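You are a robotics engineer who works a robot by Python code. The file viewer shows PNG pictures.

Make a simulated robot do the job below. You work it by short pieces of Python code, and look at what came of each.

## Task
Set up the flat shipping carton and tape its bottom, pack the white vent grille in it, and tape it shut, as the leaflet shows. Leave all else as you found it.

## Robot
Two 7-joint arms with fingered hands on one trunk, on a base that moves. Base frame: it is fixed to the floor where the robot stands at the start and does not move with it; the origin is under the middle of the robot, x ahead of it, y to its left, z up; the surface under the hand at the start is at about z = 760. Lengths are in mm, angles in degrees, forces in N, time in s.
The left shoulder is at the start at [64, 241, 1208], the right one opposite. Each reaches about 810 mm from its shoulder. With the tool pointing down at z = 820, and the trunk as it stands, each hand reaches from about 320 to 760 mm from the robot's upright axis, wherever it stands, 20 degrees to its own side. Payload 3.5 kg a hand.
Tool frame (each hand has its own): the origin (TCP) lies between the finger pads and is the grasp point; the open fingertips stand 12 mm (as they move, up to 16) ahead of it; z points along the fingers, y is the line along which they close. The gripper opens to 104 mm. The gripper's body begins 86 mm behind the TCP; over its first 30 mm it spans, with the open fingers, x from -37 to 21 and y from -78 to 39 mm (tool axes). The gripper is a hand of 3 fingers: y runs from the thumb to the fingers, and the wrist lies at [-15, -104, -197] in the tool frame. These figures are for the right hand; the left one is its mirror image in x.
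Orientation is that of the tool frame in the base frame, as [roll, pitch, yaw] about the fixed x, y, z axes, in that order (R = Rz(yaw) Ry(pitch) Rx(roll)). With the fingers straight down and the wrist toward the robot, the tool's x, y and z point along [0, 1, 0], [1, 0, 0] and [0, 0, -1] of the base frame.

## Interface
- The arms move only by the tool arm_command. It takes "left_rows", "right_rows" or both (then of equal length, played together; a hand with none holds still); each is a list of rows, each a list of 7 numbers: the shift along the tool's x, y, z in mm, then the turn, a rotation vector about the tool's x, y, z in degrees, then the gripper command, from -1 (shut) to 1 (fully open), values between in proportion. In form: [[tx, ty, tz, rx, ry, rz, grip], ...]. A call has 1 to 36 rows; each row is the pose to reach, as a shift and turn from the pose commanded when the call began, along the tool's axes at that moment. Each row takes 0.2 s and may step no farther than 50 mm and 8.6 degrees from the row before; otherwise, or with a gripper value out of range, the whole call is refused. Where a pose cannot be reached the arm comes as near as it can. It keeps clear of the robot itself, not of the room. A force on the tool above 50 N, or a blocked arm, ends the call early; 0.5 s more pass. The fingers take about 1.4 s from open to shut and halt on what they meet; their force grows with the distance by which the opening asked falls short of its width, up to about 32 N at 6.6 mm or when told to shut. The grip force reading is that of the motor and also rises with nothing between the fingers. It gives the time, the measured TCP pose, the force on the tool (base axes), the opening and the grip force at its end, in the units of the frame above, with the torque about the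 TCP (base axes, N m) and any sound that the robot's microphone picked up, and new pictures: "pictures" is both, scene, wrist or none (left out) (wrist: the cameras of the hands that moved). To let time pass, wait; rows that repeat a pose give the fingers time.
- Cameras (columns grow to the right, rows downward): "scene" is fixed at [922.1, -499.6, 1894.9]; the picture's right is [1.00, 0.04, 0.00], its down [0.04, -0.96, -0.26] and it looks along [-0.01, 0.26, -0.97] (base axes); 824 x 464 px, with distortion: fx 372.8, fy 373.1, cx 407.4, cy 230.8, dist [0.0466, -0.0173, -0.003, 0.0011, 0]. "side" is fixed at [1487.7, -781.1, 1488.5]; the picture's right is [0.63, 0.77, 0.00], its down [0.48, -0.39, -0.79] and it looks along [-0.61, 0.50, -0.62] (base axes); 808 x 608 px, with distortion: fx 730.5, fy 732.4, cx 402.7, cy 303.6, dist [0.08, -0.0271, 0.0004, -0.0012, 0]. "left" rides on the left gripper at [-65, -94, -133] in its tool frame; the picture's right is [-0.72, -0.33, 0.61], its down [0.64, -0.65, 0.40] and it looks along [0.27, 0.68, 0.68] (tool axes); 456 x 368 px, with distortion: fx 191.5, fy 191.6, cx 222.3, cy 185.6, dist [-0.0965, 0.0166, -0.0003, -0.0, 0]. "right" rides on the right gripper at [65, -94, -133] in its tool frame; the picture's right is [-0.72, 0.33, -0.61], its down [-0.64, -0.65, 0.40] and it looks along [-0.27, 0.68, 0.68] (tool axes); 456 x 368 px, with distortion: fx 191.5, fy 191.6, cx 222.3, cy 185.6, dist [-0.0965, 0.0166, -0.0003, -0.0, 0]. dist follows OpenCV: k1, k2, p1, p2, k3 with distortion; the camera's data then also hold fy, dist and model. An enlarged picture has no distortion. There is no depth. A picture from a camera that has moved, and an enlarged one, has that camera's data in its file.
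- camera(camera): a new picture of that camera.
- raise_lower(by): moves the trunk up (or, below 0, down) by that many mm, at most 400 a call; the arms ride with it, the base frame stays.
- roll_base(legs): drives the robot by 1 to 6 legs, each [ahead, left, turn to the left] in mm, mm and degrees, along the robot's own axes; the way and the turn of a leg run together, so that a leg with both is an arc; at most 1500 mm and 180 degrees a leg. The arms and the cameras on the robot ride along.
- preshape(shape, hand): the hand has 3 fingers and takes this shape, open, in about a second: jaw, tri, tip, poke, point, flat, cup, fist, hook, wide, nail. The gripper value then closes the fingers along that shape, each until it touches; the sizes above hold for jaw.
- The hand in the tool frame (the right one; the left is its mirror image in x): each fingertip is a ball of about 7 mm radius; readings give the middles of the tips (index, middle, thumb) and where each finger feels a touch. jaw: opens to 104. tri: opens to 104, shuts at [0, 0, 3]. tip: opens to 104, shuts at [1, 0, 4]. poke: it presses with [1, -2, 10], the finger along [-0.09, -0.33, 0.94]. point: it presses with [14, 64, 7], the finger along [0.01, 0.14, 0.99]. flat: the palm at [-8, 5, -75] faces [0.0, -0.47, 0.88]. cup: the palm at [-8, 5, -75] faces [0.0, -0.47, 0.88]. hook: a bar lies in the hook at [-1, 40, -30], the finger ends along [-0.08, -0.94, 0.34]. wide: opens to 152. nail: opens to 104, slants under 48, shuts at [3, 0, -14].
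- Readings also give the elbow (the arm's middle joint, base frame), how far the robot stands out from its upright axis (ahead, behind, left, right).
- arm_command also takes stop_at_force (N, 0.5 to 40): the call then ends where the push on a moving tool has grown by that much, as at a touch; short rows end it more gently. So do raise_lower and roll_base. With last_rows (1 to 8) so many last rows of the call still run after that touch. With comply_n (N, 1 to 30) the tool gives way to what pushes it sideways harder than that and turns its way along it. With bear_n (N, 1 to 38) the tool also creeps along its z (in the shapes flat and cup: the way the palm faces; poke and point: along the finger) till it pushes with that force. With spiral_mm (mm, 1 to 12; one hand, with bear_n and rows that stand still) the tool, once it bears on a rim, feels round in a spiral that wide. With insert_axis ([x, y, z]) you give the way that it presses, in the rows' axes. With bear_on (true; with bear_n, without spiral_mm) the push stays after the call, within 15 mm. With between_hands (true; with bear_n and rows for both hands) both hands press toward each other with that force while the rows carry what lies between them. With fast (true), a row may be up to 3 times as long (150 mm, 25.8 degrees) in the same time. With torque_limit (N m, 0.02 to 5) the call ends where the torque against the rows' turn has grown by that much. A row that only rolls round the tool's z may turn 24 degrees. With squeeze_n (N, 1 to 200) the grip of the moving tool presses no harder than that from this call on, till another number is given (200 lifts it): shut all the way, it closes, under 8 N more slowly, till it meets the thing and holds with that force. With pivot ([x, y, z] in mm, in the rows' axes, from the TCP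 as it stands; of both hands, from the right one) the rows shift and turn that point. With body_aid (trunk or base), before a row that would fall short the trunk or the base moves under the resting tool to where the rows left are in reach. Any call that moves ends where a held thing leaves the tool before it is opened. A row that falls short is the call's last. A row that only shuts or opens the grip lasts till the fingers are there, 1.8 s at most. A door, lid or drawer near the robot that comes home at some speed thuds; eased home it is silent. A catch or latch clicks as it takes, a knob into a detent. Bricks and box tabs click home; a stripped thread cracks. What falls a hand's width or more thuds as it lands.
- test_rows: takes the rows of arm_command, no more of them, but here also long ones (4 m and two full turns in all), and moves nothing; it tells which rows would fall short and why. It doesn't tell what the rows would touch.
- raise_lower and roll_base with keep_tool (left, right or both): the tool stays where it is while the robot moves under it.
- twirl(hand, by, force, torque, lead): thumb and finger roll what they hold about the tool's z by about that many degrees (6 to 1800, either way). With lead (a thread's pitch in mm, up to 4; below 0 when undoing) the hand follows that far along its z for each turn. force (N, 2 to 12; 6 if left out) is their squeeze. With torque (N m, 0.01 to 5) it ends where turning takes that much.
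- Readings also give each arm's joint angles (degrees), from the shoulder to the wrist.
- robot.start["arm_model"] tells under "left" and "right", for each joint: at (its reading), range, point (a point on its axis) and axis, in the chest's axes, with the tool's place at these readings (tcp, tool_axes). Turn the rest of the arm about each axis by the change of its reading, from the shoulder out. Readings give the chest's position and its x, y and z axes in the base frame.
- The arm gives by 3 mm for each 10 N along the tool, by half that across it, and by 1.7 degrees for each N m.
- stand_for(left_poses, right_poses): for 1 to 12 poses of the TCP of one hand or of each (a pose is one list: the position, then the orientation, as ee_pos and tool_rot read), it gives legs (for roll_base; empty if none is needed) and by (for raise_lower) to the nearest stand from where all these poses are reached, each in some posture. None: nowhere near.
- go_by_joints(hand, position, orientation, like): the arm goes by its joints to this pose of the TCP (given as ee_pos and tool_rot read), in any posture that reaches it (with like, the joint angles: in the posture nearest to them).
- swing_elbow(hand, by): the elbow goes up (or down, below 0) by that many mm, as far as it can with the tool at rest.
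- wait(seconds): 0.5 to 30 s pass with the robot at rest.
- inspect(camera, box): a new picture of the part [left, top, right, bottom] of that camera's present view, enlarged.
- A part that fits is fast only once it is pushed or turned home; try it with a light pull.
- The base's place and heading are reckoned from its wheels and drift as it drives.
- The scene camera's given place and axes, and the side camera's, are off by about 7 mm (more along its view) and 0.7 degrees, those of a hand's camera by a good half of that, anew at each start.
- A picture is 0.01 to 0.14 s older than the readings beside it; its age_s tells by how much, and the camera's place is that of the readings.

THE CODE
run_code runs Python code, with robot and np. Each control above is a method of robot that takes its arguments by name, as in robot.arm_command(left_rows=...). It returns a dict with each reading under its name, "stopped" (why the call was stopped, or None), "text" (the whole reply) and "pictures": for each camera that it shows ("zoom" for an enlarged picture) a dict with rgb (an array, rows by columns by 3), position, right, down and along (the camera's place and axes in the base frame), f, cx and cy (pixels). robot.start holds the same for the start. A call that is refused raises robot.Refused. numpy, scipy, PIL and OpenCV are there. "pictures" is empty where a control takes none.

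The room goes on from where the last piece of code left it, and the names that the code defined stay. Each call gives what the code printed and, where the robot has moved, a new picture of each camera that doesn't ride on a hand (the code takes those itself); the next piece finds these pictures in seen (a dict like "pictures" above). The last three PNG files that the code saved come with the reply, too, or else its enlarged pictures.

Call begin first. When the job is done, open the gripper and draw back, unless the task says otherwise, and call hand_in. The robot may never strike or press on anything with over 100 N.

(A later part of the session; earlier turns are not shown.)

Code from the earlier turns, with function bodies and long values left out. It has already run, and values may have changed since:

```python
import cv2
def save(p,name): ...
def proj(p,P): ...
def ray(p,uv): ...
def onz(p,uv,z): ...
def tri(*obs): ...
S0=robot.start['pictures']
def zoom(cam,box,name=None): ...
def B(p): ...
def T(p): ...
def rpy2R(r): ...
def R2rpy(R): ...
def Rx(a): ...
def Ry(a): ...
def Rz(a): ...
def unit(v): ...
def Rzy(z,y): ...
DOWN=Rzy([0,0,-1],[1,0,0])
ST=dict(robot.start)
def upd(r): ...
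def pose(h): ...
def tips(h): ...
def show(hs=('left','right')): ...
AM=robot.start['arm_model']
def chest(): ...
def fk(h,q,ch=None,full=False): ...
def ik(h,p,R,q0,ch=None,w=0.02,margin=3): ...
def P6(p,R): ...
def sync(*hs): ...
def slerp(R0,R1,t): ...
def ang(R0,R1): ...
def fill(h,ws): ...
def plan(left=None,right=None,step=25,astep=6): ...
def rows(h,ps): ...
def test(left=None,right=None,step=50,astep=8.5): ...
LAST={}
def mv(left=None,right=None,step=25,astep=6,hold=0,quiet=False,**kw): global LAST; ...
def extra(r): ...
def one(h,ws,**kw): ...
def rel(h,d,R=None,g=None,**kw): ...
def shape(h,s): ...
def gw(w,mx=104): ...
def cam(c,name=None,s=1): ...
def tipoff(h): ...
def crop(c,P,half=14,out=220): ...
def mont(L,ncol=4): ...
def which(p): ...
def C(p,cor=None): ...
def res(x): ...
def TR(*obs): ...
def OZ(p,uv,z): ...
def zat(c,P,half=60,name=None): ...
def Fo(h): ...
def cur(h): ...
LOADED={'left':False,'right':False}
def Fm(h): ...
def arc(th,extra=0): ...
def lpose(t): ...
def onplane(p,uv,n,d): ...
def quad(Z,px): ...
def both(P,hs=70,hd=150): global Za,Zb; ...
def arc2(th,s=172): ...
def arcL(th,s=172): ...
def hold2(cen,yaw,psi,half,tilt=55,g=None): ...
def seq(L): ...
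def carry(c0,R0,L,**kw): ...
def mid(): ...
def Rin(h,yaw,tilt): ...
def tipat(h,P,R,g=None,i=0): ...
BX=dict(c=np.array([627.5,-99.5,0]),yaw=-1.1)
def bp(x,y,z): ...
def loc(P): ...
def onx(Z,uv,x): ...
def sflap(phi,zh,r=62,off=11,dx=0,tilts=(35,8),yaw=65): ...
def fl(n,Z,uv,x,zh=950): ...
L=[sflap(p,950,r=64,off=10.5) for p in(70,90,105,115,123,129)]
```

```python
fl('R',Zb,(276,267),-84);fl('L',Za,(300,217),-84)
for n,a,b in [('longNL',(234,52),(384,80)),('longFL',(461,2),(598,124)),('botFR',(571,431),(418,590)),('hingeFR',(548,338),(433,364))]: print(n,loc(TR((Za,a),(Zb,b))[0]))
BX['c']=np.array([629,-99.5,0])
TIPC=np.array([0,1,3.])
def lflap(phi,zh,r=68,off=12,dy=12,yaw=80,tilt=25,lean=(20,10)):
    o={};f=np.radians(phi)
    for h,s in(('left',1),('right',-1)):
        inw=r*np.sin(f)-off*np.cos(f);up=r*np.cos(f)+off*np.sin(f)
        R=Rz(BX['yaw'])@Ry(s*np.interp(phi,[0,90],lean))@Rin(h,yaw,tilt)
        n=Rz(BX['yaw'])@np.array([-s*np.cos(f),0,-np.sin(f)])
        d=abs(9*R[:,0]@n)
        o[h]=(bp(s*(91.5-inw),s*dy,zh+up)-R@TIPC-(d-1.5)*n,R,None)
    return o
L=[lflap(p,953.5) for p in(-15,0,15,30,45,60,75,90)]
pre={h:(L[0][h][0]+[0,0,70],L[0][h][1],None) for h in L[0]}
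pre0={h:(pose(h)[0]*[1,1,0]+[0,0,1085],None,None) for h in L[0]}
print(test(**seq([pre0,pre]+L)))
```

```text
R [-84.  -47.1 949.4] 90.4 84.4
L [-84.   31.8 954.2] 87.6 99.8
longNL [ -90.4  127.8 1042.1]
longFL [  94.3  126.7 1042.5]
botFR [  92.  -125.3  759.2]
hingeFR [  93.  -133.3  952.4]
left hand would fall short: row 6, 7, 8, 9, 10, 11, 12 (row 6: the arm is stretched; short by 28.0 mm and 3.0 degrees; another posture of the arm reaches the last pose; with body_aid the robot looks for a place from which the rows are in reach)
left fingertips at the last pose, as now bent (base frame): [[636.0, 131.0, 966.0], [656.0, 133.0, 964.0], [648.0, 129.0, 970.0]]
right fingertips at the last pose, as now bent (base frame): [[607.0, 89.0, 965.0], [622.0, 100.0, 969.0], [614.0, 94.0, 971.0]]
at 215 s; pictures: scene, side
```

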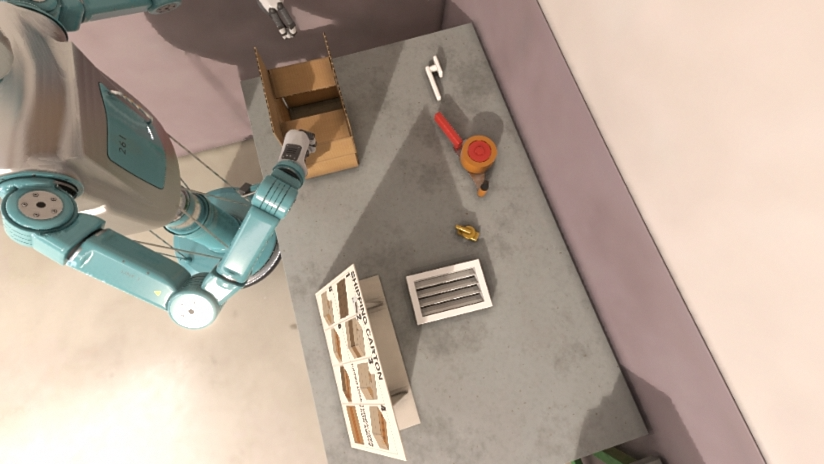

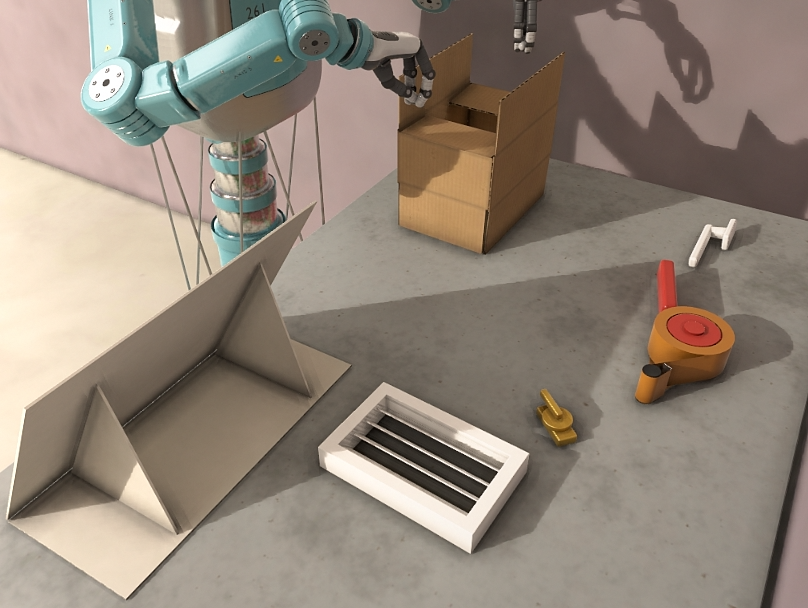

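```python
def Rgun(e,yaw=0):
    t=Rz(yaw)[:,1];up=np.array([0,0,1.]);c,s=np.cos(np.radians(e)),np.sin(np.radians(e))
    X=-(c*t+s*up);Y=c*up-s*t
    return np.stack([X,Y,np.cross(X,Y)],1)     # gun Z points to the open side (toward the hand)
ha=np.radians(21.5)
def graspR(rev=True,tilt=0):
    y=np.array([np.sin(ha),-np.cos(ha),0])*(1 if rev else -1)
    hd=np.array([np.cos(ha),np.sin(ha),0])
    z=np.array([0,0,-1.])*np.cos(np.radians(tilt))+hd*np.sin(np.radians(tilt))
    return Rzy(z,y)
Gp=np.array([-205,-25,0.])
def gunpose(P,e,yaw=0,Rg=None,gp=None):
    Rw=Rgun(e,yaw);return (np.array(P,float)+Rw@(Gp if gp is None else gp),Rw@(graspR() if Rg is None else Rg))
def chestat(u,v,dz=0,tilt=7.1): 
    return (np.array([u+44.6,v,1210.+dz]),Ry(tilt))
def runik(h,ps,q0,ch):
    out=[];q=q0
    for p,R in ps:
        q,e=ik(h,p,R,q,ch,w=0.03);P=fk(h,q,ch,True)[2];out.append((q,e,P[3],P[5]))
    return out
for top in(957,868):
  for du,dv,tl in[(560,-30,0),(640,-30,0),(600,-60,20)]:
    c=np.array([du,dv,0.]);Rg=graspR(True,tl)
    ps=[gunpose(c+[0,y,top+z],e,0,Rg) for y,z,e in[(-146,-50,125),(-133,12,115),(0,12,90),(133,12,50),(146,-50,45),(146,-55,70)]]
    print(top,du,dv,tl)
    for q,e,el,wr in runik('right',ps,[30,30,-30,90,60,-20,-60],chestat(0,0)): print('   ',np.round(q),round(e,1),np.round(el),np.round(wr))
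```

```text
957 560 -30 0
    [ 20.  67. -25. 117.  50.   7. -64.] 0.0 [ 118. -514. 1088.] [ 363. -378. 1080.]
    [ 35.  63. -24. 126.  47. -19. -61.] 0.0 [ 158. -503. 1089.] [ 363. -332. 1174.]
    [ 65.  20. -52. 122.  20. -69. -65.] 0.0 [ 321. -324. 1069.] [ 363.  -97. 1226.]
    [ 97. -20. -90.  70.  33. -67. -67.] 33.4 [ 338. -110. 1205.] [ 365.  168. 1205.]
    [ 83. -20. -90.  68.  21. -63. -73.] 57.1 [ 330. -110. 1141.] [ 366.  167. 1132.]
    [ 81. -15. -81.  78.  12. -68. -56.] 0.0 [ 338. -135. 1132.] [ 363.  141. 1167.]
957 640 -30 0
    [ 51.  62. -53.  99.  40.  12. -50.] 0.1 [ 189. -495. 1102.] [ 443. -378. 1080.]
    [ 68.  61. -59. 107.  43.  -8. -52.] 0.0 [ 217. -493. 1139.] [ 443. -332. 1174.]
    [ 84.  26. -70. 103.  26. -48. -53.] 0.0 [ 343. -347. 1152.] [ 443.  -97. 1226.]
    [ 96. -20. -90.  56.  36. -52. -77.] 46.3 [ 338. -110. 1202.] [ 436.  152. 1200.]
    [ 85. -20. -90.  55.  26. -49. -80.] 71.5 [ 332. -110. 1151.] [ 432.  150. 1130.]
    [ 85. -19. -81.  56.  19. -51. -62.] 0.0 [ 336. -117. 1155.] [ 443.  141. 1167.]
957 600 -60 20
    [  29.   48.   -3.  103.   94.  -44. -102.] 0.0 [ 168. -462. 1029.] [ 420. -424. 1144.]
    [ 47.  47. -12. 110.  75. -55. -82.] 0.0 [ 221. -457. 1066.] [ 420. -366. 1241.]
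    [ 73.  15. -43. 107.  35. -82. -65.] 0.0 [ 343. -299. 1104.] [ 420. -102. 1288.]
    [101. -20. -90.  62.  46. -69. -63.] 58.0 [ 337. -110. 1228.] [ 406.  161. 1234.]
    [ 89. -20. -90.  62.  33. -67. -66.] 82.0 [ 335. -110. 1168.] [ 402.  161. 1159.]
    [ 92. -20. -81.  60.  34. -70. -53.] 0.0 [ 338. -111. 1190.] [ 420.  156. 1217.]
868 560 -30 0
    [ 18.  61. -35. 106.  41.  19. -64.] 0.0 [ 119. -498. 1057.] [ 363. -378.  991.]
    [ 23.  59. -26. 121.  37.  -8. -63.] 0.0 [ 135. -492. 1054.] [ 363. -332. 1085.]
    [ 47.  19. -50. 120.   9. -59. -72.] 0.0 [ 267. -318.  995.] [ 363.  -97. 1137.]
    [ 80. -20. -90.  68.  17. -64. -68.] 34.5 [ 327. -110. 1129.] [ 365.  167. 1118.]
    [ 69. -20. -90.  62.   8. -57. -74.] 61.3 [ 306. -110. 1078.] [ 363.  162. 1047.]
    [ 66. -15. -81.  73.  -3. -61. -57.] 0.0 [ 309. -133. 1065.] [ 363.  141. 1078.]
868 640 -30 0
    [ 42.  55. -52.  88.  34.  22. -51.] 0.0 [ 189. -474. 1059.] [ 443. -378.  991.]
    [ 50.  56. -52. 103.  32.  -0. -53.] 0.0 [ 205. -479. 1085.] [ 443. -332. 1085.]
    [ 66.  23. -63. 102.  14. -44. -59.] 0.0 [ 316. -337. 1069.] [ 443.  -97. 1137.]
    [ 83. -20. -90.  53.  23. -49. -75.] 49.6 [ 330. -110. 1142.] [ 435.  148. 1116.]
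    [ 74. -20. -90.  50.  15. -43. -78.] 80.0 [ 316. -110. 1099.] [ 428.  141. 1050.]
    [ 78. -20. -89.  49.  10. -42. -52.] 1.5 [ 323. -110. 1118.] [ 443.  139. 1078.]
868 600 -60 20
    [  21.   38.   -0.   97.   96.  -44. -120.] 0.1 [ 149. -427.  984.] [ 420. -424. 1055.]
    [ 32.  39.  -6. 110.  72. -52. -94.] 0.0 [ 189. -430. 1006.] [ 420. -366. 1152.]
    [ 53.   9. -37. 110.  22. -78. -77.] 0.0 [ 296. -273. 1015.] [ 420. -102. 1199.]
    [ 87. -20. -90.  61.  32. -67. -62.] 58.7 [ 334. -110. 1161.] [ 407.  160. 1149.]
    [ 76. -20. -90.  58.  21. -62. -66.] 86.4 [ 319. -110. 1108.] [ 400.  156. 1076.]
    [ 84. -20. -89.  57.  28. -63. -47.] 0.7 [ 331. -110. 1145.] [ 420.  154. 1127.]
at 215 s; pictures: none, as the robot has not moved
```

```python
def margin(h,q):
    lim=np.array(AM[h]['range']);return np.minimum(q-lim[:,0],lim[:,1]-q).min()
for top in(957,868):
  for du,dv,yaw in[(520,-150,0),(560,-180,0),(580,-150,10),(560,-170,-10),(600,-200,0)]:
    c=np.array([du,dv,0.]);Y=Rz(yaw)
    ps=[gunpose(c+Y@[0,y,top+z],e,yaw) for y,z,e in[(-146,-50,125),(-133,12,115),(0,12,90),(133,12,55),(146,-50,48),(146,-55,70)]]
    o=runik('right',ps,[30,50,-30,90,60,-20,-60],chestat(0,0))
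    pl=[(c+Y@[0,70,top+12],Y@Rx(-35)@DOWN),(c+Y@[-70,105,top+12],Y@Rin('left',25,40))]
    ol=runik('left',pl,[40,10,-30,90,40,-50,30],chestat(0,0))
    print(top,du,dv,yaw,'R',[(round(e),round(margin('right',q))) for q,e,_,_ in o],'L',[(round(e),round(margin('left',q))) for q,e,_,_ in ol],np.round(o[0][2]),np.round(o[4][2]),np.round(ol[0][2]),np.round(ol[1][2]))
print(robot.stand_for(right_poses=[P6([1045,-235,785],Rz(21.5)@DOWN)])['text'])
print(robot.stand_for(left_poses=[P6([1045,-235,785],Rz(21.5)@DOWN)])['text'])
```

```text
957 520 -150 0 R [(0, 36), (0, 23), (0, 6), (0, 20), (0, 13), (0, 30)] L [(0, 20), (0, 18)] [  83. -543. 1216.] [ 346. -160. 1129.] [248. 209. 969.] [185. 295. 935.]
957 560 -180 0 R [(0, 49), (0, 35), (0, 14), (0, 26), (0, 19), (0, 34)] L [(0, 16), (0, 29)] [  99. -540. 1173.] [ 356. -191. 1142.] [272. 185. 995.] [214. 266. 945.]
957 580 -150 10 R [(0, 68), (0, 52), (0, 22), (0, 6), (0, 3), (0, 3)] L [(0, 15), (0, 29)] [ 172. -514. 1134.] [ 351. -198. 1120.] [260. 184. 983.] [217. 255. 946.]
957 560 -170 -10 R [(0, 29), (0, 18), (0, 13), (0, 16), (0, 9), (0, 26)] L [(0, 20), (0, 30)] [  76. -543. 1227.] [ 336. -139. 1118.] [ 293.  205. 1012.] [209. 295. 947.]
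957 600 -200 0 R [(0, 62), (0, 47), (0, 24), (0, 30), (0, 21), (0, 40)] L [(0, 12), (0, 28)] [ 131. -529. 1146.] [ 365. -202. 1204.] [ 295.  166. 1026.] [235. 243. 957.]
868 520 -150 0 R [(0, 46), (0, 28), (0, 7), (0, 18), (0, 12), (0, 29)] L [(0, 20), (0, 31)] [  91. -535. 1143.] [ 290. -158. 1023.] [208. 210. 943.] [107. 278. 910.]
868 560 -180 0 R [(0, 59), (0, 40), (0, 16), (0, 26), (0, 18), (0, 36)] L [(0, 15), (0, 29)] [ 114. -526. 1118.] [ 320. -188. 1054.] [241. 184. 968.] [145. 248. 916.]
868 580 -150 10 R [(0, 60), (0, 57), (0, 24), (0, 28), (0, 18), (0, 37)] L [(0, 15), (0, 28)] [ 189. -493. 1095.] [ 354. -186. 1138.] [225. 183. 957.] [153. 245. 918.]
868 560 -170 -10 R [(0, 40), (0, 23), (0, 15), (0, 11), (0, 4), (0, 20)] L [(0, 19), (0, 33)] [  58. -528. 1112.] [ 281. -118. 1035.] [268. 203. 986.] [154. 272. 920.]
868 600 -200 0 R [(0, 67), (0, 52), (0, 26), (0, 30), (0, 21), (0, 40)] L [(0, 11), (0, 23)] [ 149. -512. 1103.] [ 344. -201. 1098.] [ 273.  162. 1002.] [173. 221. 926.]
legs: [[225.0, 0.0, 0.0], [0.0, 0.0, 30.0]]
by: -100.0
legs: [[225.0, -225.0, 0.0], [0.0, 0.0, -30.0]]
by: -100.0
at 215 s; pictures: scene, side
```

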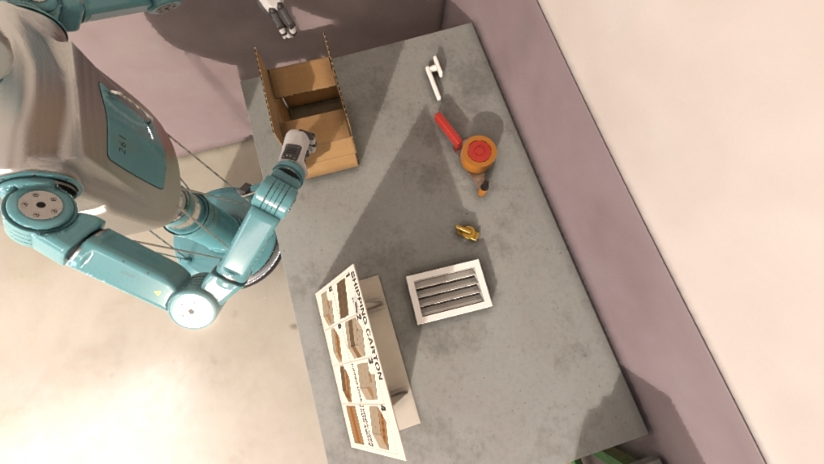

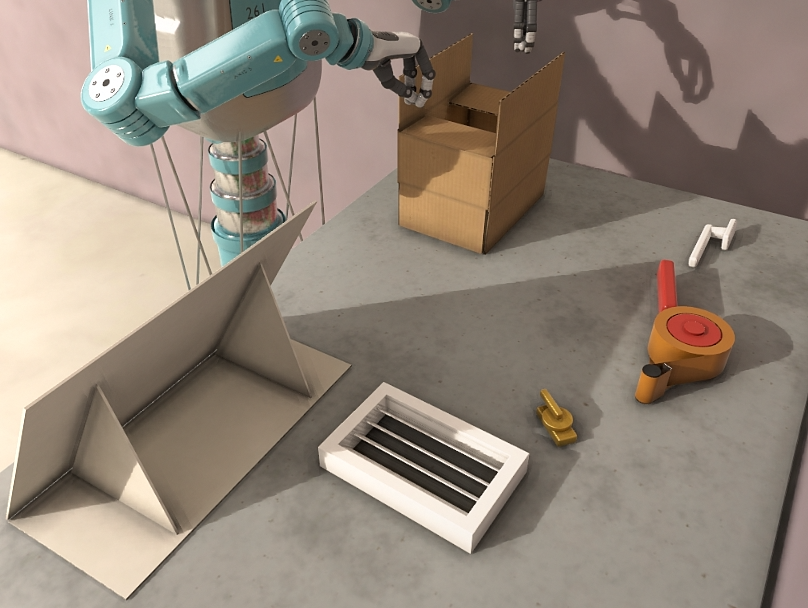

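```python
mv(left=([640,70,1070],),right=([620,-280,1075],),quiet=True)
r=upd(robot.roll_base(legs=[[85,0,0]],keep_tool='both'));sync();print(extra(r),ST['robot x, y, heading']);show()
def rob(): 
    x=ST['robot x, y, heading'];return T([x[0],x[1],0])[:2],x[2]-19.2
print(rob())
def tipcheck(hs=('left','right'),name='a.png',half=14):
    L=[]
    for h in hs:
        for c in('scene','side'):
            P=pose(h)[0];z=zat(c,P,45);q=proj(C(z),tips(h));m=proj(C(z),P)[0]
            k=z['f']/S0[c]['f'];hh=half*k*(2 if c=='side' else 1)*1.0;out=330
            M=np.array([[out/(2*hh),0,out/2-m[0]*out/(2*hh)],[0,out/(2*hh),out/2-m[1]*out/(2*hh)]])
            im=cv2.warpAffine(z['rgb'],M,(out,out),flags=cv2.INTER_CUBIC)
            rad=7*z['f']/((P-C(z)['position'])@C(z)['along'])*M[0,0]
            for u in q: cv2.circle(im,tuple(int(round(t)) for t in u*M[0,0]+M[:,2]),int(round(rad)),(0,255,0),1)
            L.append(im)
    save(np.hstack(L),name)
tipcheck()
```

```text
[195.1, -91.0, 19.1]
left p [ 638.8   66.4 1070.6] z [0.15, -0.35, -0.92] y [0.38, -0.84, 0.38] F [-0.1 -0.7 -0.4] M [0.0, 0.01, -0.02] w 0.2 gf 31.9 q [43, 46, -10, 108, 95, -79, -31] elb [366.0, 307.0, 1049.0]
right p [ 622.1 -281.6 1073.6] z [0.17, 0.35, -0.92] y [0.41, 0.83, 0.38] F [1.1 0.6 0.5] M [-0.02, 0.02, 0.01] w 0.0 gf 32.0 q [53, 51, -32, 119, 88, -62, -14] elb [382.0, -615.0, 1084.0]
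(array([ 154.3, -150.1]), -0.09999999999999787)
at 218 s; pictures: scene, side, a.png
```

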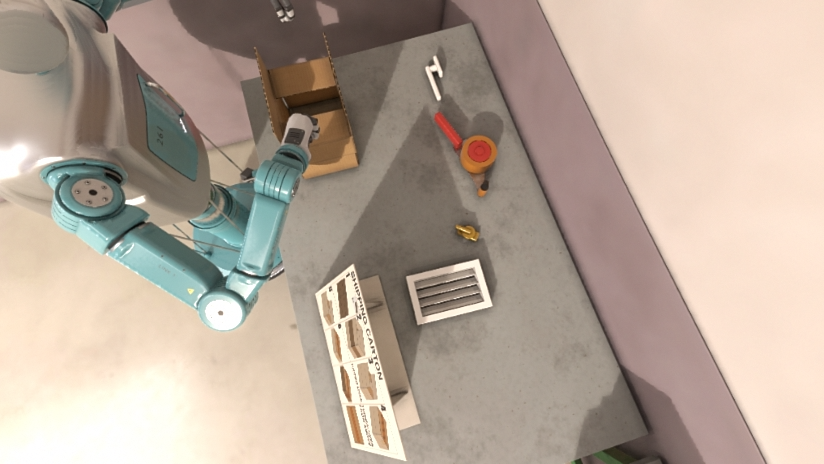

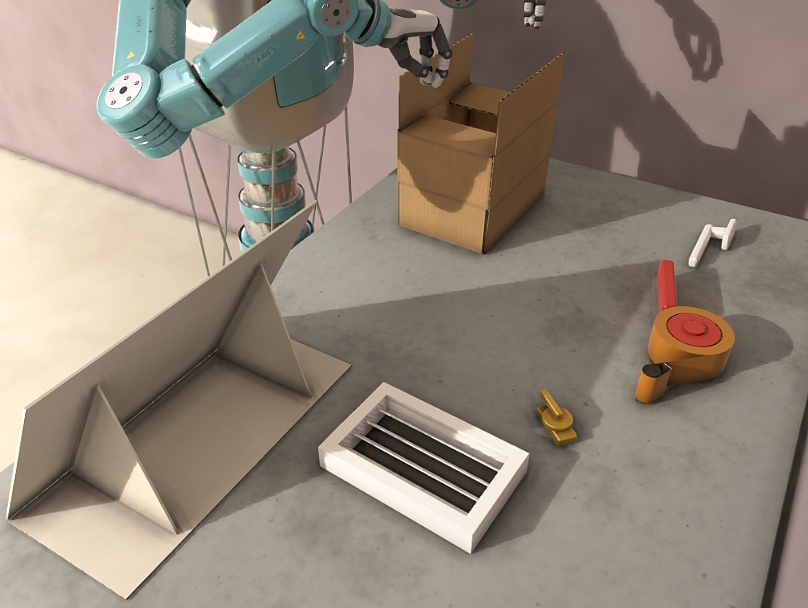

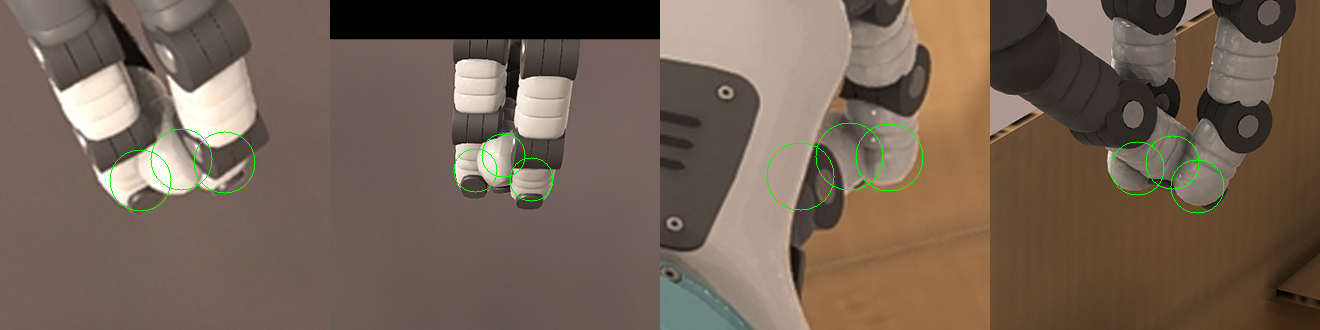

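```python
L=[lflap(p,953.5,lean=(15,10)) for p in(-15,0,15,30,45,60,75,90)]
pre={h:(L[0][h][0]+[0,0,65],L[0][h][1],None) for h in L[0]}
pre0={h:(pose(h)[0]*[1,1,0]+[0,0,1085],None,None) for h in L[0]}
t=test(**seq([pre0,pre]+L));print(t)
if t.startswith('every'):
    mv(**seq([pre0,pre]));mv(**L[0],step=10,stop_at_force=4)
both([630,-100,1000],90,170)
```

```text
every row is in reach
left fingertips at the last pose, as now bent (base frame): [[636.0, 134.0, 966.0], [655.0, 134.0, 963.0], [648.0, 131.0, 971.0]]
right fingertips at the last pose, as now bent (base frame): [[603.0, 88.0, 965.0], [619.0, 99.0, 969.0], [611.0, 94.0, 971.0]]
left p [ 756.   -88.7 1079.6] z [-0.17, -0.41, -0.9] y [0.24, -0.9, 0.37] F [0.  0.3 0.2] M [-0.03, -0.01, -0.01] w 0.2 gf 32.1 q [80, 10, -30, 43, 92, -88, -50] elb [512.0, 135.0, 1144.0]
right p [ 500.2 -111.3 1081.5] z [0.31, 0.41, -0.86] y [0.06, 0.89, 0.45] F [ 0.5  0.  -0.1] M [0.01, -0.03, -0.01] w 0.0 gf 32.2 q [57, 29, -50, 141, 55, -65, 5] elb [435.0, -514.0, 1044.0]
left p [ 756.9  -86.6 1016.7] z [-0.17, -0.41, -0.9] y [0.24, -0.9, 0.37] F [ 0.9 -0.2 -0.2] M [0.02, -0.02, 0.01] w 0.2 gf 32.0 q [75, 10, -30, 40, 91, -86, -57] elb [505.0, 128.0, 1119.0]
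right p [ 497.4 -110.7 1015.9] z [0.31, 0.41, -0.86] y [0.05, 0.89, 0.45] F [-0.1 -0.2 -0.3] M [0.01, -0.0, 0.02] w 0.0 gf 32.0 q [47, 33, -55, 139, 47, -57, -2] elb [401.0, -531.0, 1012.0]
at 224 s; pictures: scene, side, a.png, b.png
```

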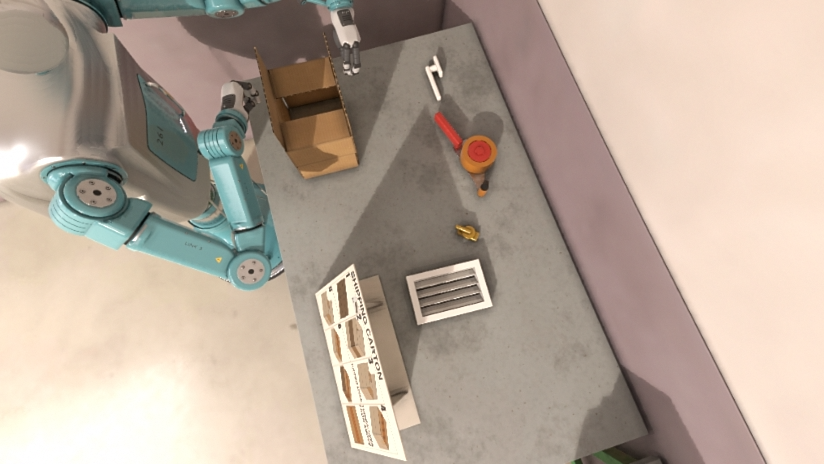

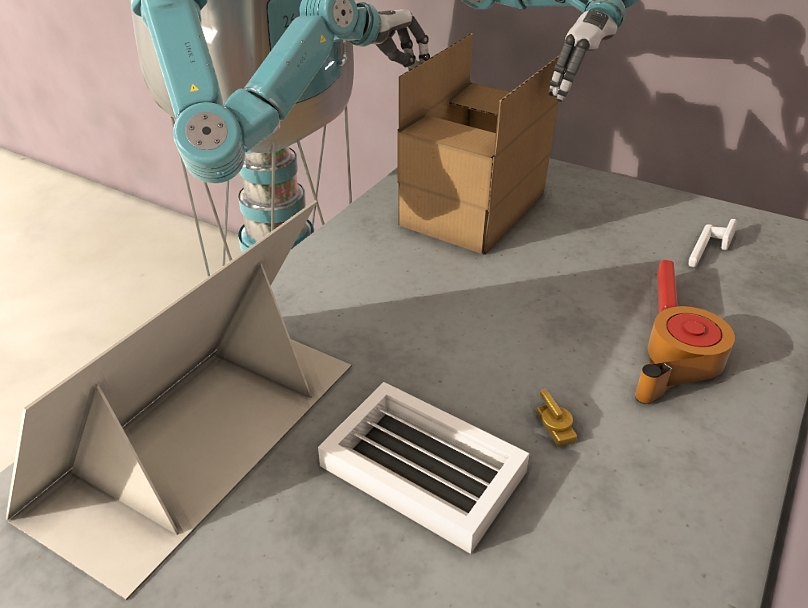

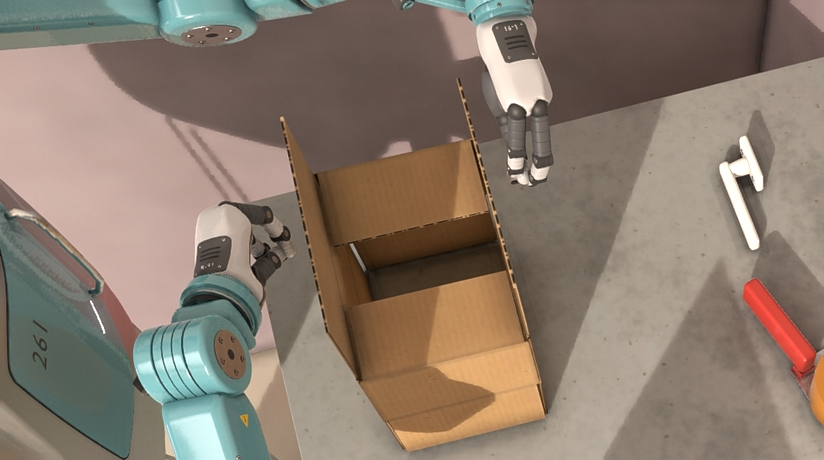

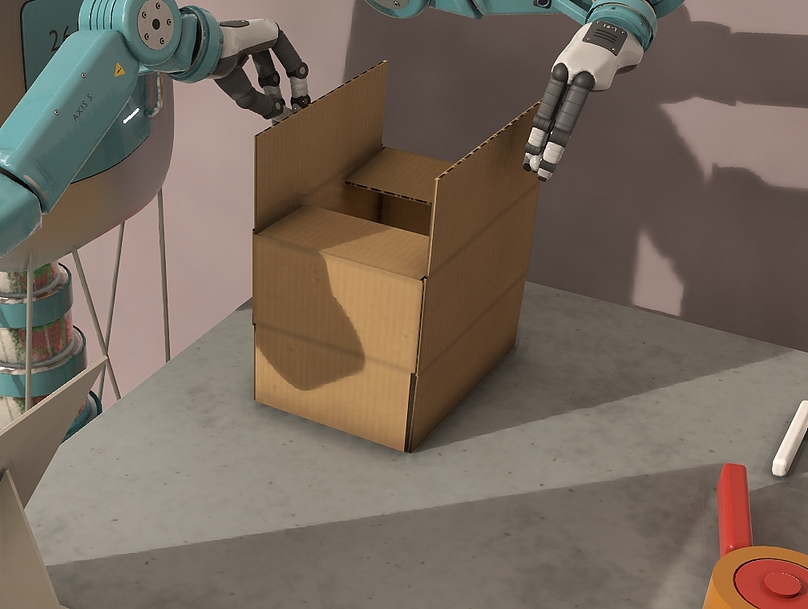

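```python
mv(**seq(L[1:5]),step=6,hold=3,stop_at_force=14);print(Fm('left'),Fm('right'))
both([630,-100,980],70,140)
```

```text
left p [ 685.9  -87.7 1016.8] z [-0.13, -0.42, -0.9] y [0.23, -0.89, 0.39] F [ 6.4 -0.2  2. ] M [-0.01, -0.06, 0.03] w 0.2 gf 31.7 q [59, 20, -30, 78, 92, -82, -40] elb [459.0, 185.0, 1050.0]
right p [ 575.4 -112.3 1017.6] z [0.28, 0.42, -0.87] y [0.08, 0.89, 0.45] F [-5.5  0.3  0.9] M [0.02, -0.01, -0.01] w 0.0 gf 32.2 q [54, 32, -53, 123, 62, -51, -14] elb [423.0, -528.0, 1035.0]
[5.4 0.2 1.7] [-5.5  0.6  1.8]
at 228 s; pictures: scene, side, a.png, b.png
```

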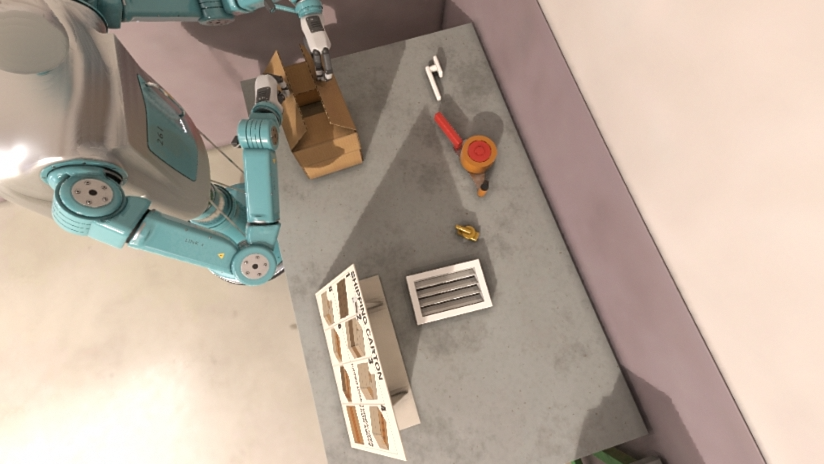

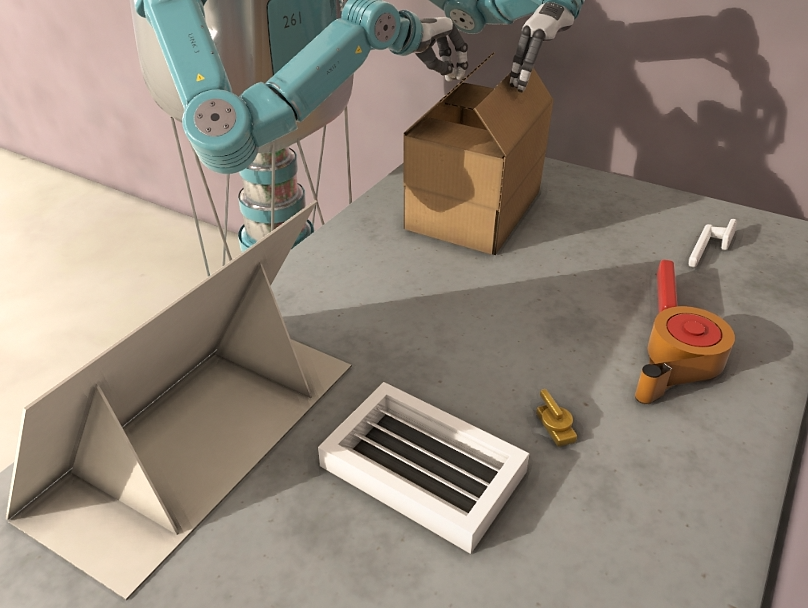

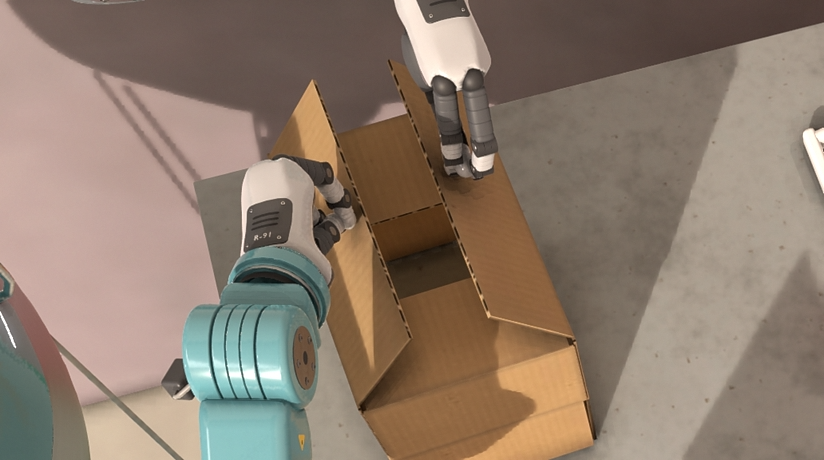

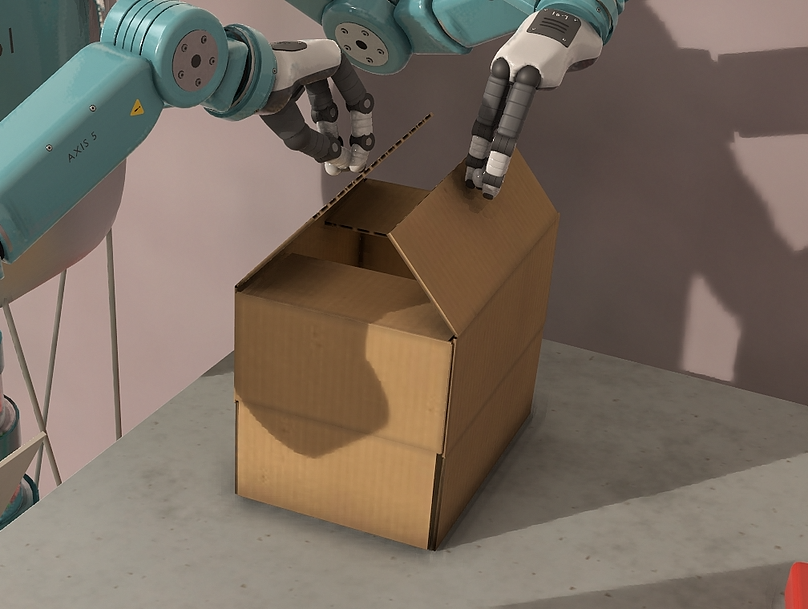

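```python
NR=TR((Za,(361,409)),(Zb,(236,289)))[0];FR=TR((Za,(574,341)),(Zb,(455,337)))[0];FL=OZ(Zb,(559,212),954);NL=OZ(Za,(270,155),954)
print(NR,FR,FL,NL)
e1=TR((Za,(411,338)),(Zb,(313,219)));e2=TR((Za,(314,81)),(Zb,(430,115)));e3=TR((Za,(489,316)),(Zb,(389,235)));print(e1,e2,e3)
print(np.degrees(np.arctan2(*(FR-NR)[[1,0]])),np.degrees(np.arctan2(*((e2[0]-e1[0])*[-1,1,1])[[0,1]])),np.degrees(np.arctan2(*((NL-NR)*[-1,1,1])[[0,1]])))
```

```text
[ 551.2 -233.9  950.5] [ 734.4 -224.4  953.4] [711.7  33.9 954. ] [527.5  22.7 954. ]
(array([ 612.3, -224.8, 1018.1]), [0.1, 0.1]) (array([ 587.4,   29. , 1015.8]), [0.6, 0.6]) (array([ 674.8, -223.7, 1019.2]), [0.4, 0.4])
2.9615151088072977 5.6074851637654355 5.271514879155702
at 228 s; pictures: none, as the robot has not moved
```

```python
BX.update(c=np.array([631,-100.5,0]),yaw=5.3)
L=[lflap(p,953.5,lean=(15,10),dy=d,r=r_) for p,d,r_ in((50,7,68),(60,7,67),(70,8,66),(80,9,65),(88,10.5,64))]
t=test(**seq(L));print(t.split('\n')[0])
mv(**seq(L),step=5,hold=3,stop_at_force=12);print(Fm('left'),Fm('right'));print(tips('left'),tips('right'))
both([630,-100,960],60,125)
```

```text
every row is in reach
left p [658.8 -85.5 973.5] z [-0.04, -0.43, -0.9] y [0.31, -0.86, 0.4] F [ 1.6 -1.   5.5] M [-0.03, -0.04, 0.02] w 0.2 gf 32.4 q [46, 25, -29, 92, 86, -72, -35] elb [415.0, 206.0, 1007.0]
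right p [ 605.1 -115.4  975.4] z [0.2, 0.44, -0.88] y [-0.0, 0.89, 0.45] F [-0.7  1.   5.8] M [0.02, 0.05, -0.01] w 0.0 gf 32.0 q [54, 30, -55, 108, 81, -47, -37] elb [430.0, -521.0, 1029.0]
[ 1.1 -1.6  5.8] [-0.9  0.5  5.4]
[[652.1 -84.3 971.8]
 [670.9 -88.7 970. ]
 [662.9 -90.2 978.1]] [[ 600.3 -117.1  972.2]
 [ 617.3 -110.9  975.1]
 [ 607.7 -114.6  977.8]]
at 231 s; pictures: scene, side, a.png, b.png
```

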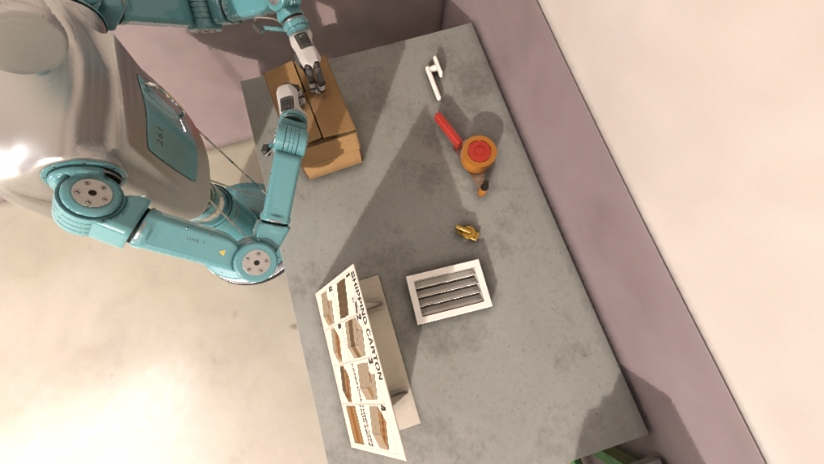

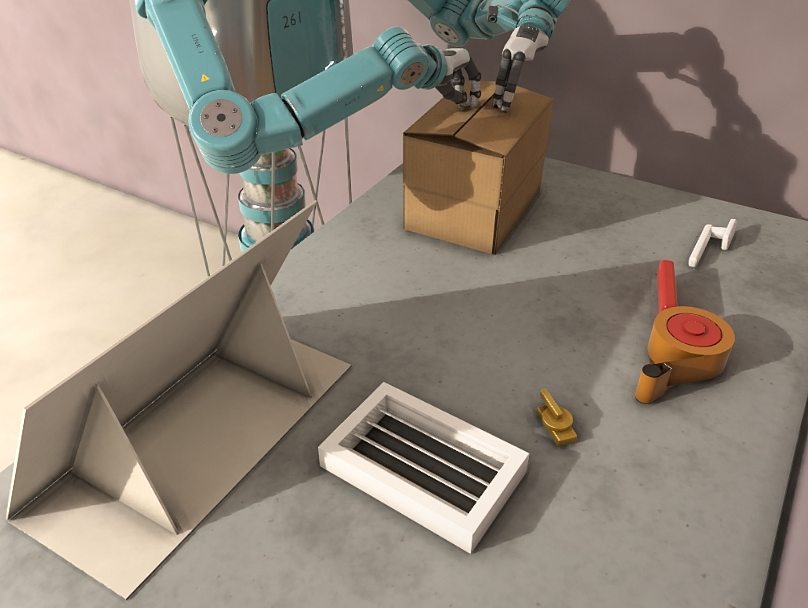

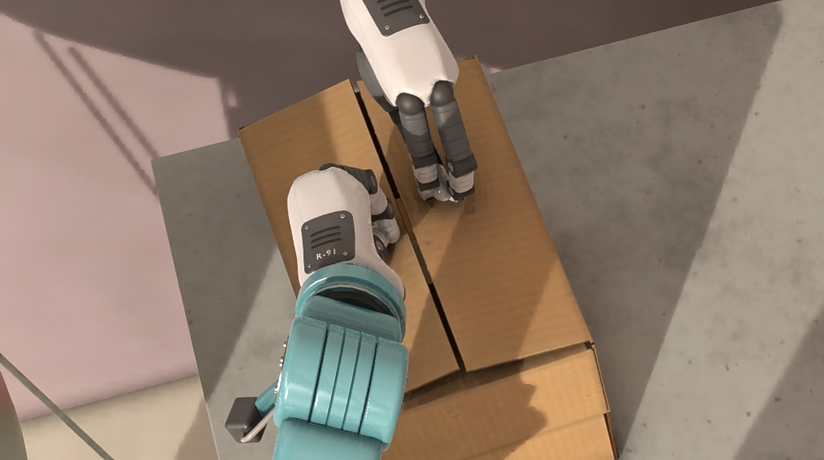

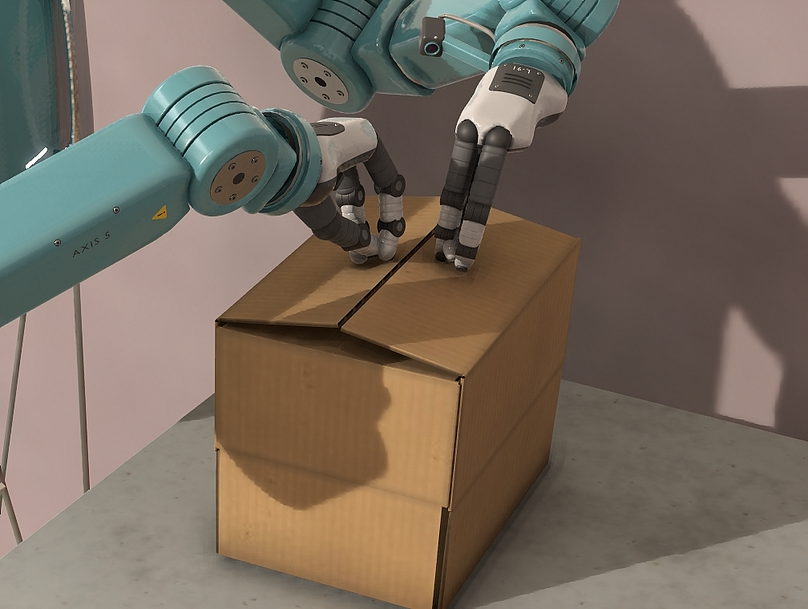

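```python
LOADED['left']=LOADED['right']=True
ey=Rz(5.3)[:,1]
for i in range(4):
    mv(left=(cur('left')[0]+[0,0,-4]+0.5*ey,),right=(cur('right')[0]+[0,0,-4]-0.5*ey,),step=2,hold=3,quiet=True)
    print(pose('left')[0],pose('right')[0],Fm('left'),Fm('right'),extra(LAST))
    if max(Fm('left')[2],Fm('right')[2])>9:break
both([630,-100,960],60,125)
```

```text
[657.4 -85.4 970.6] [ 605.6 -116.2  969.1] [ 1.1 -1.2  6.1] [-1.   2.   5.1] 
[658.  -85.7 966.3] [ 606.3 -116.8  966.9] [ 1.1 -2.4  5.7] [-1.   1.3  4.5] 
[657.9 -86.  965.5] [ 606.1 -118.   963.4] [-1.4 -0.8  9.2] [0.2 1.5 7.1]
at 235 s; pictures: scene, side, a.png, b.png
```

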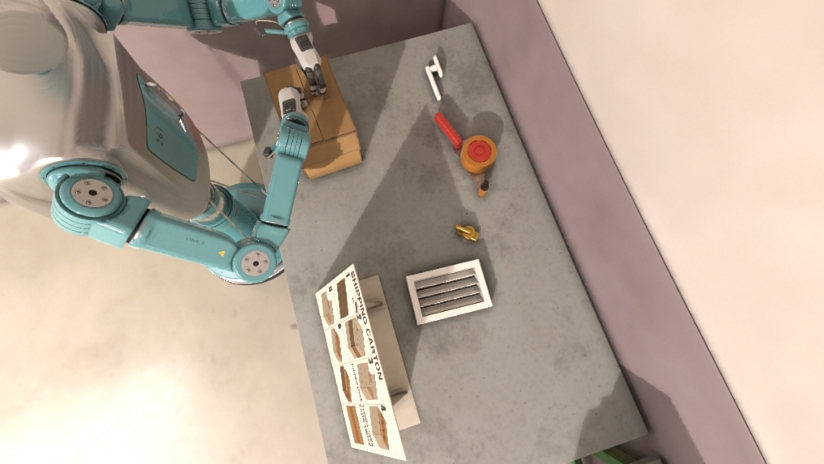

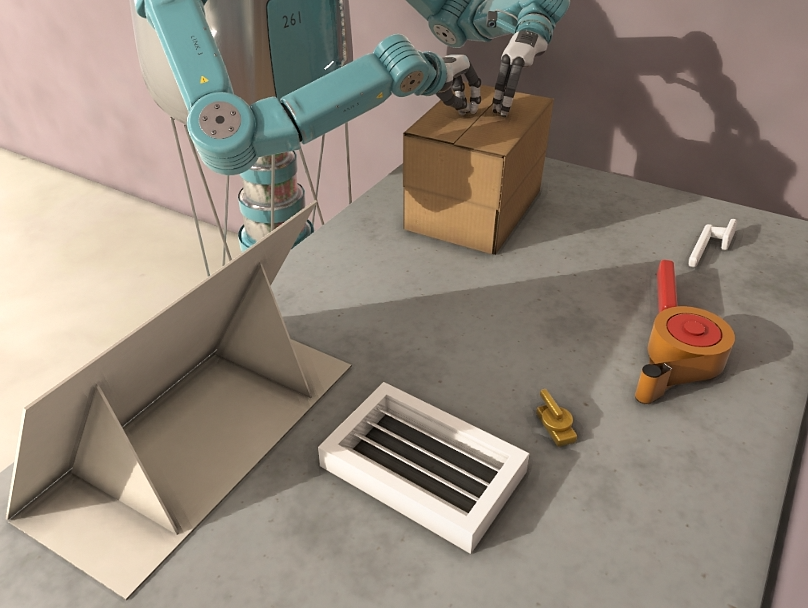

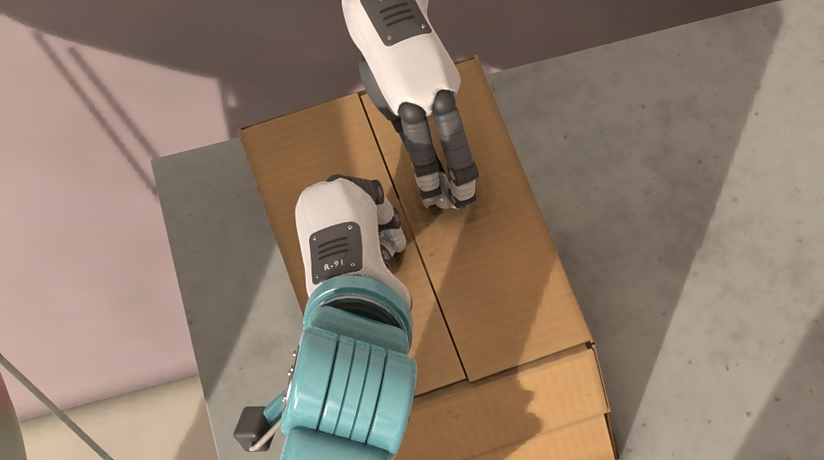

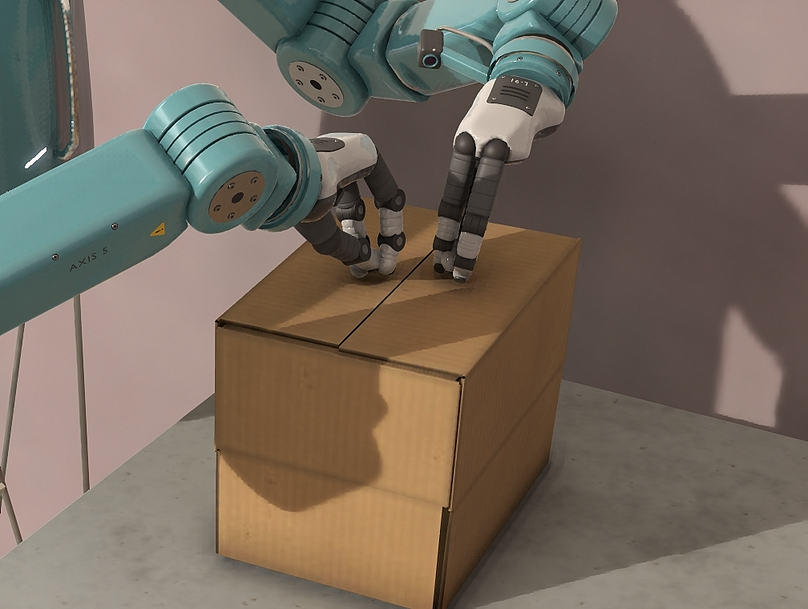

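```python
for n,a,b in [('seamR',(467,380),(338,347)),('FR',(593,345),(464,377))]: print(n,*TR((Za,a),(Zb,b)))
print('NR',OZ(Zb,(217,321),953),'FL',*TR((Za,(476,58)),(Zb,(580,238))),'NL',OZ(Za,(239,128),953),'seamL',OZ(Za,(360,94),954))
mv(left=(cur('left')[0]+1.2*ey,),right=(cur('right')[0]-1.2*ey,),step=1,quiet=True)
for i in range(2):
    upd(robot.wait(seconds=8));print(Fm('left'),Fm('right'))
LOADED['left']=LOADED['right']=False;sync()
mv(**seq([lflap(p,953.5,lean=(15,10),dy=11,r=65) for p in (80,70,60,50,40,30)]),step=8,quiet=True)
mv(left=(pose('left')[0]+[-40,170,30],Rin('left',50,25)),right=(pose('right')[0]+[0,-200,30],Rin('right',40,25)))
both([630,-100,960],60,125)
```

```text
seamR [ 641.1 -224.8  951.8] [0.3, 0.3]
FR [ 734.2 -223.7  953.2] [0.9, 0.9]
NR [ 551.1 -235.2  953. ] FL [710.6  36.1 952.2] [0.8, 0.8] NL [526.7  24.2 953. ] seamL [619.3  27.2 954. ]
[ 0.2 -1.9 10.5] [0.4 2.1 6.9]
[ 0.1 -1.8 10.6] [0.3 2.  6.8]
  off by 19.6 3.0 left
  off by 33.9 8.0 right
   right hand out of reach, approached as far as the arm can: row 8 (row 8: joint 4 at its end (1 is at the shoulder); short by 11.0 mm and 3.0 degrees)
left p [ 667.8   72.6 1040.3] z [0.23, -0.35, -0.91] y [0.56, -0.71, 0.41] F [ 0.9 -0.6  0.7] M [-0.01, -0.01, 0.01] w 0.2 gf 32.0 q [37, 46, -10, 109, 84, -68, -23] elb [349.0, 306.0, 1035.0]
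right p [ 560.5 -288.1 1042.3] z [0.32, 0.3, -0.9] y [0.59, 0.67, 0.44] F [ 0.  -0.2 -0.2] M [0.01, 0.02, 0.01] w 0.0 gf 32.2 q [35, 65, -30, 144, 56, -48, 20] elb [307.0, -658.0, 1095.0]
at 257 s; pictures: scene, side, a.png, b.png
```

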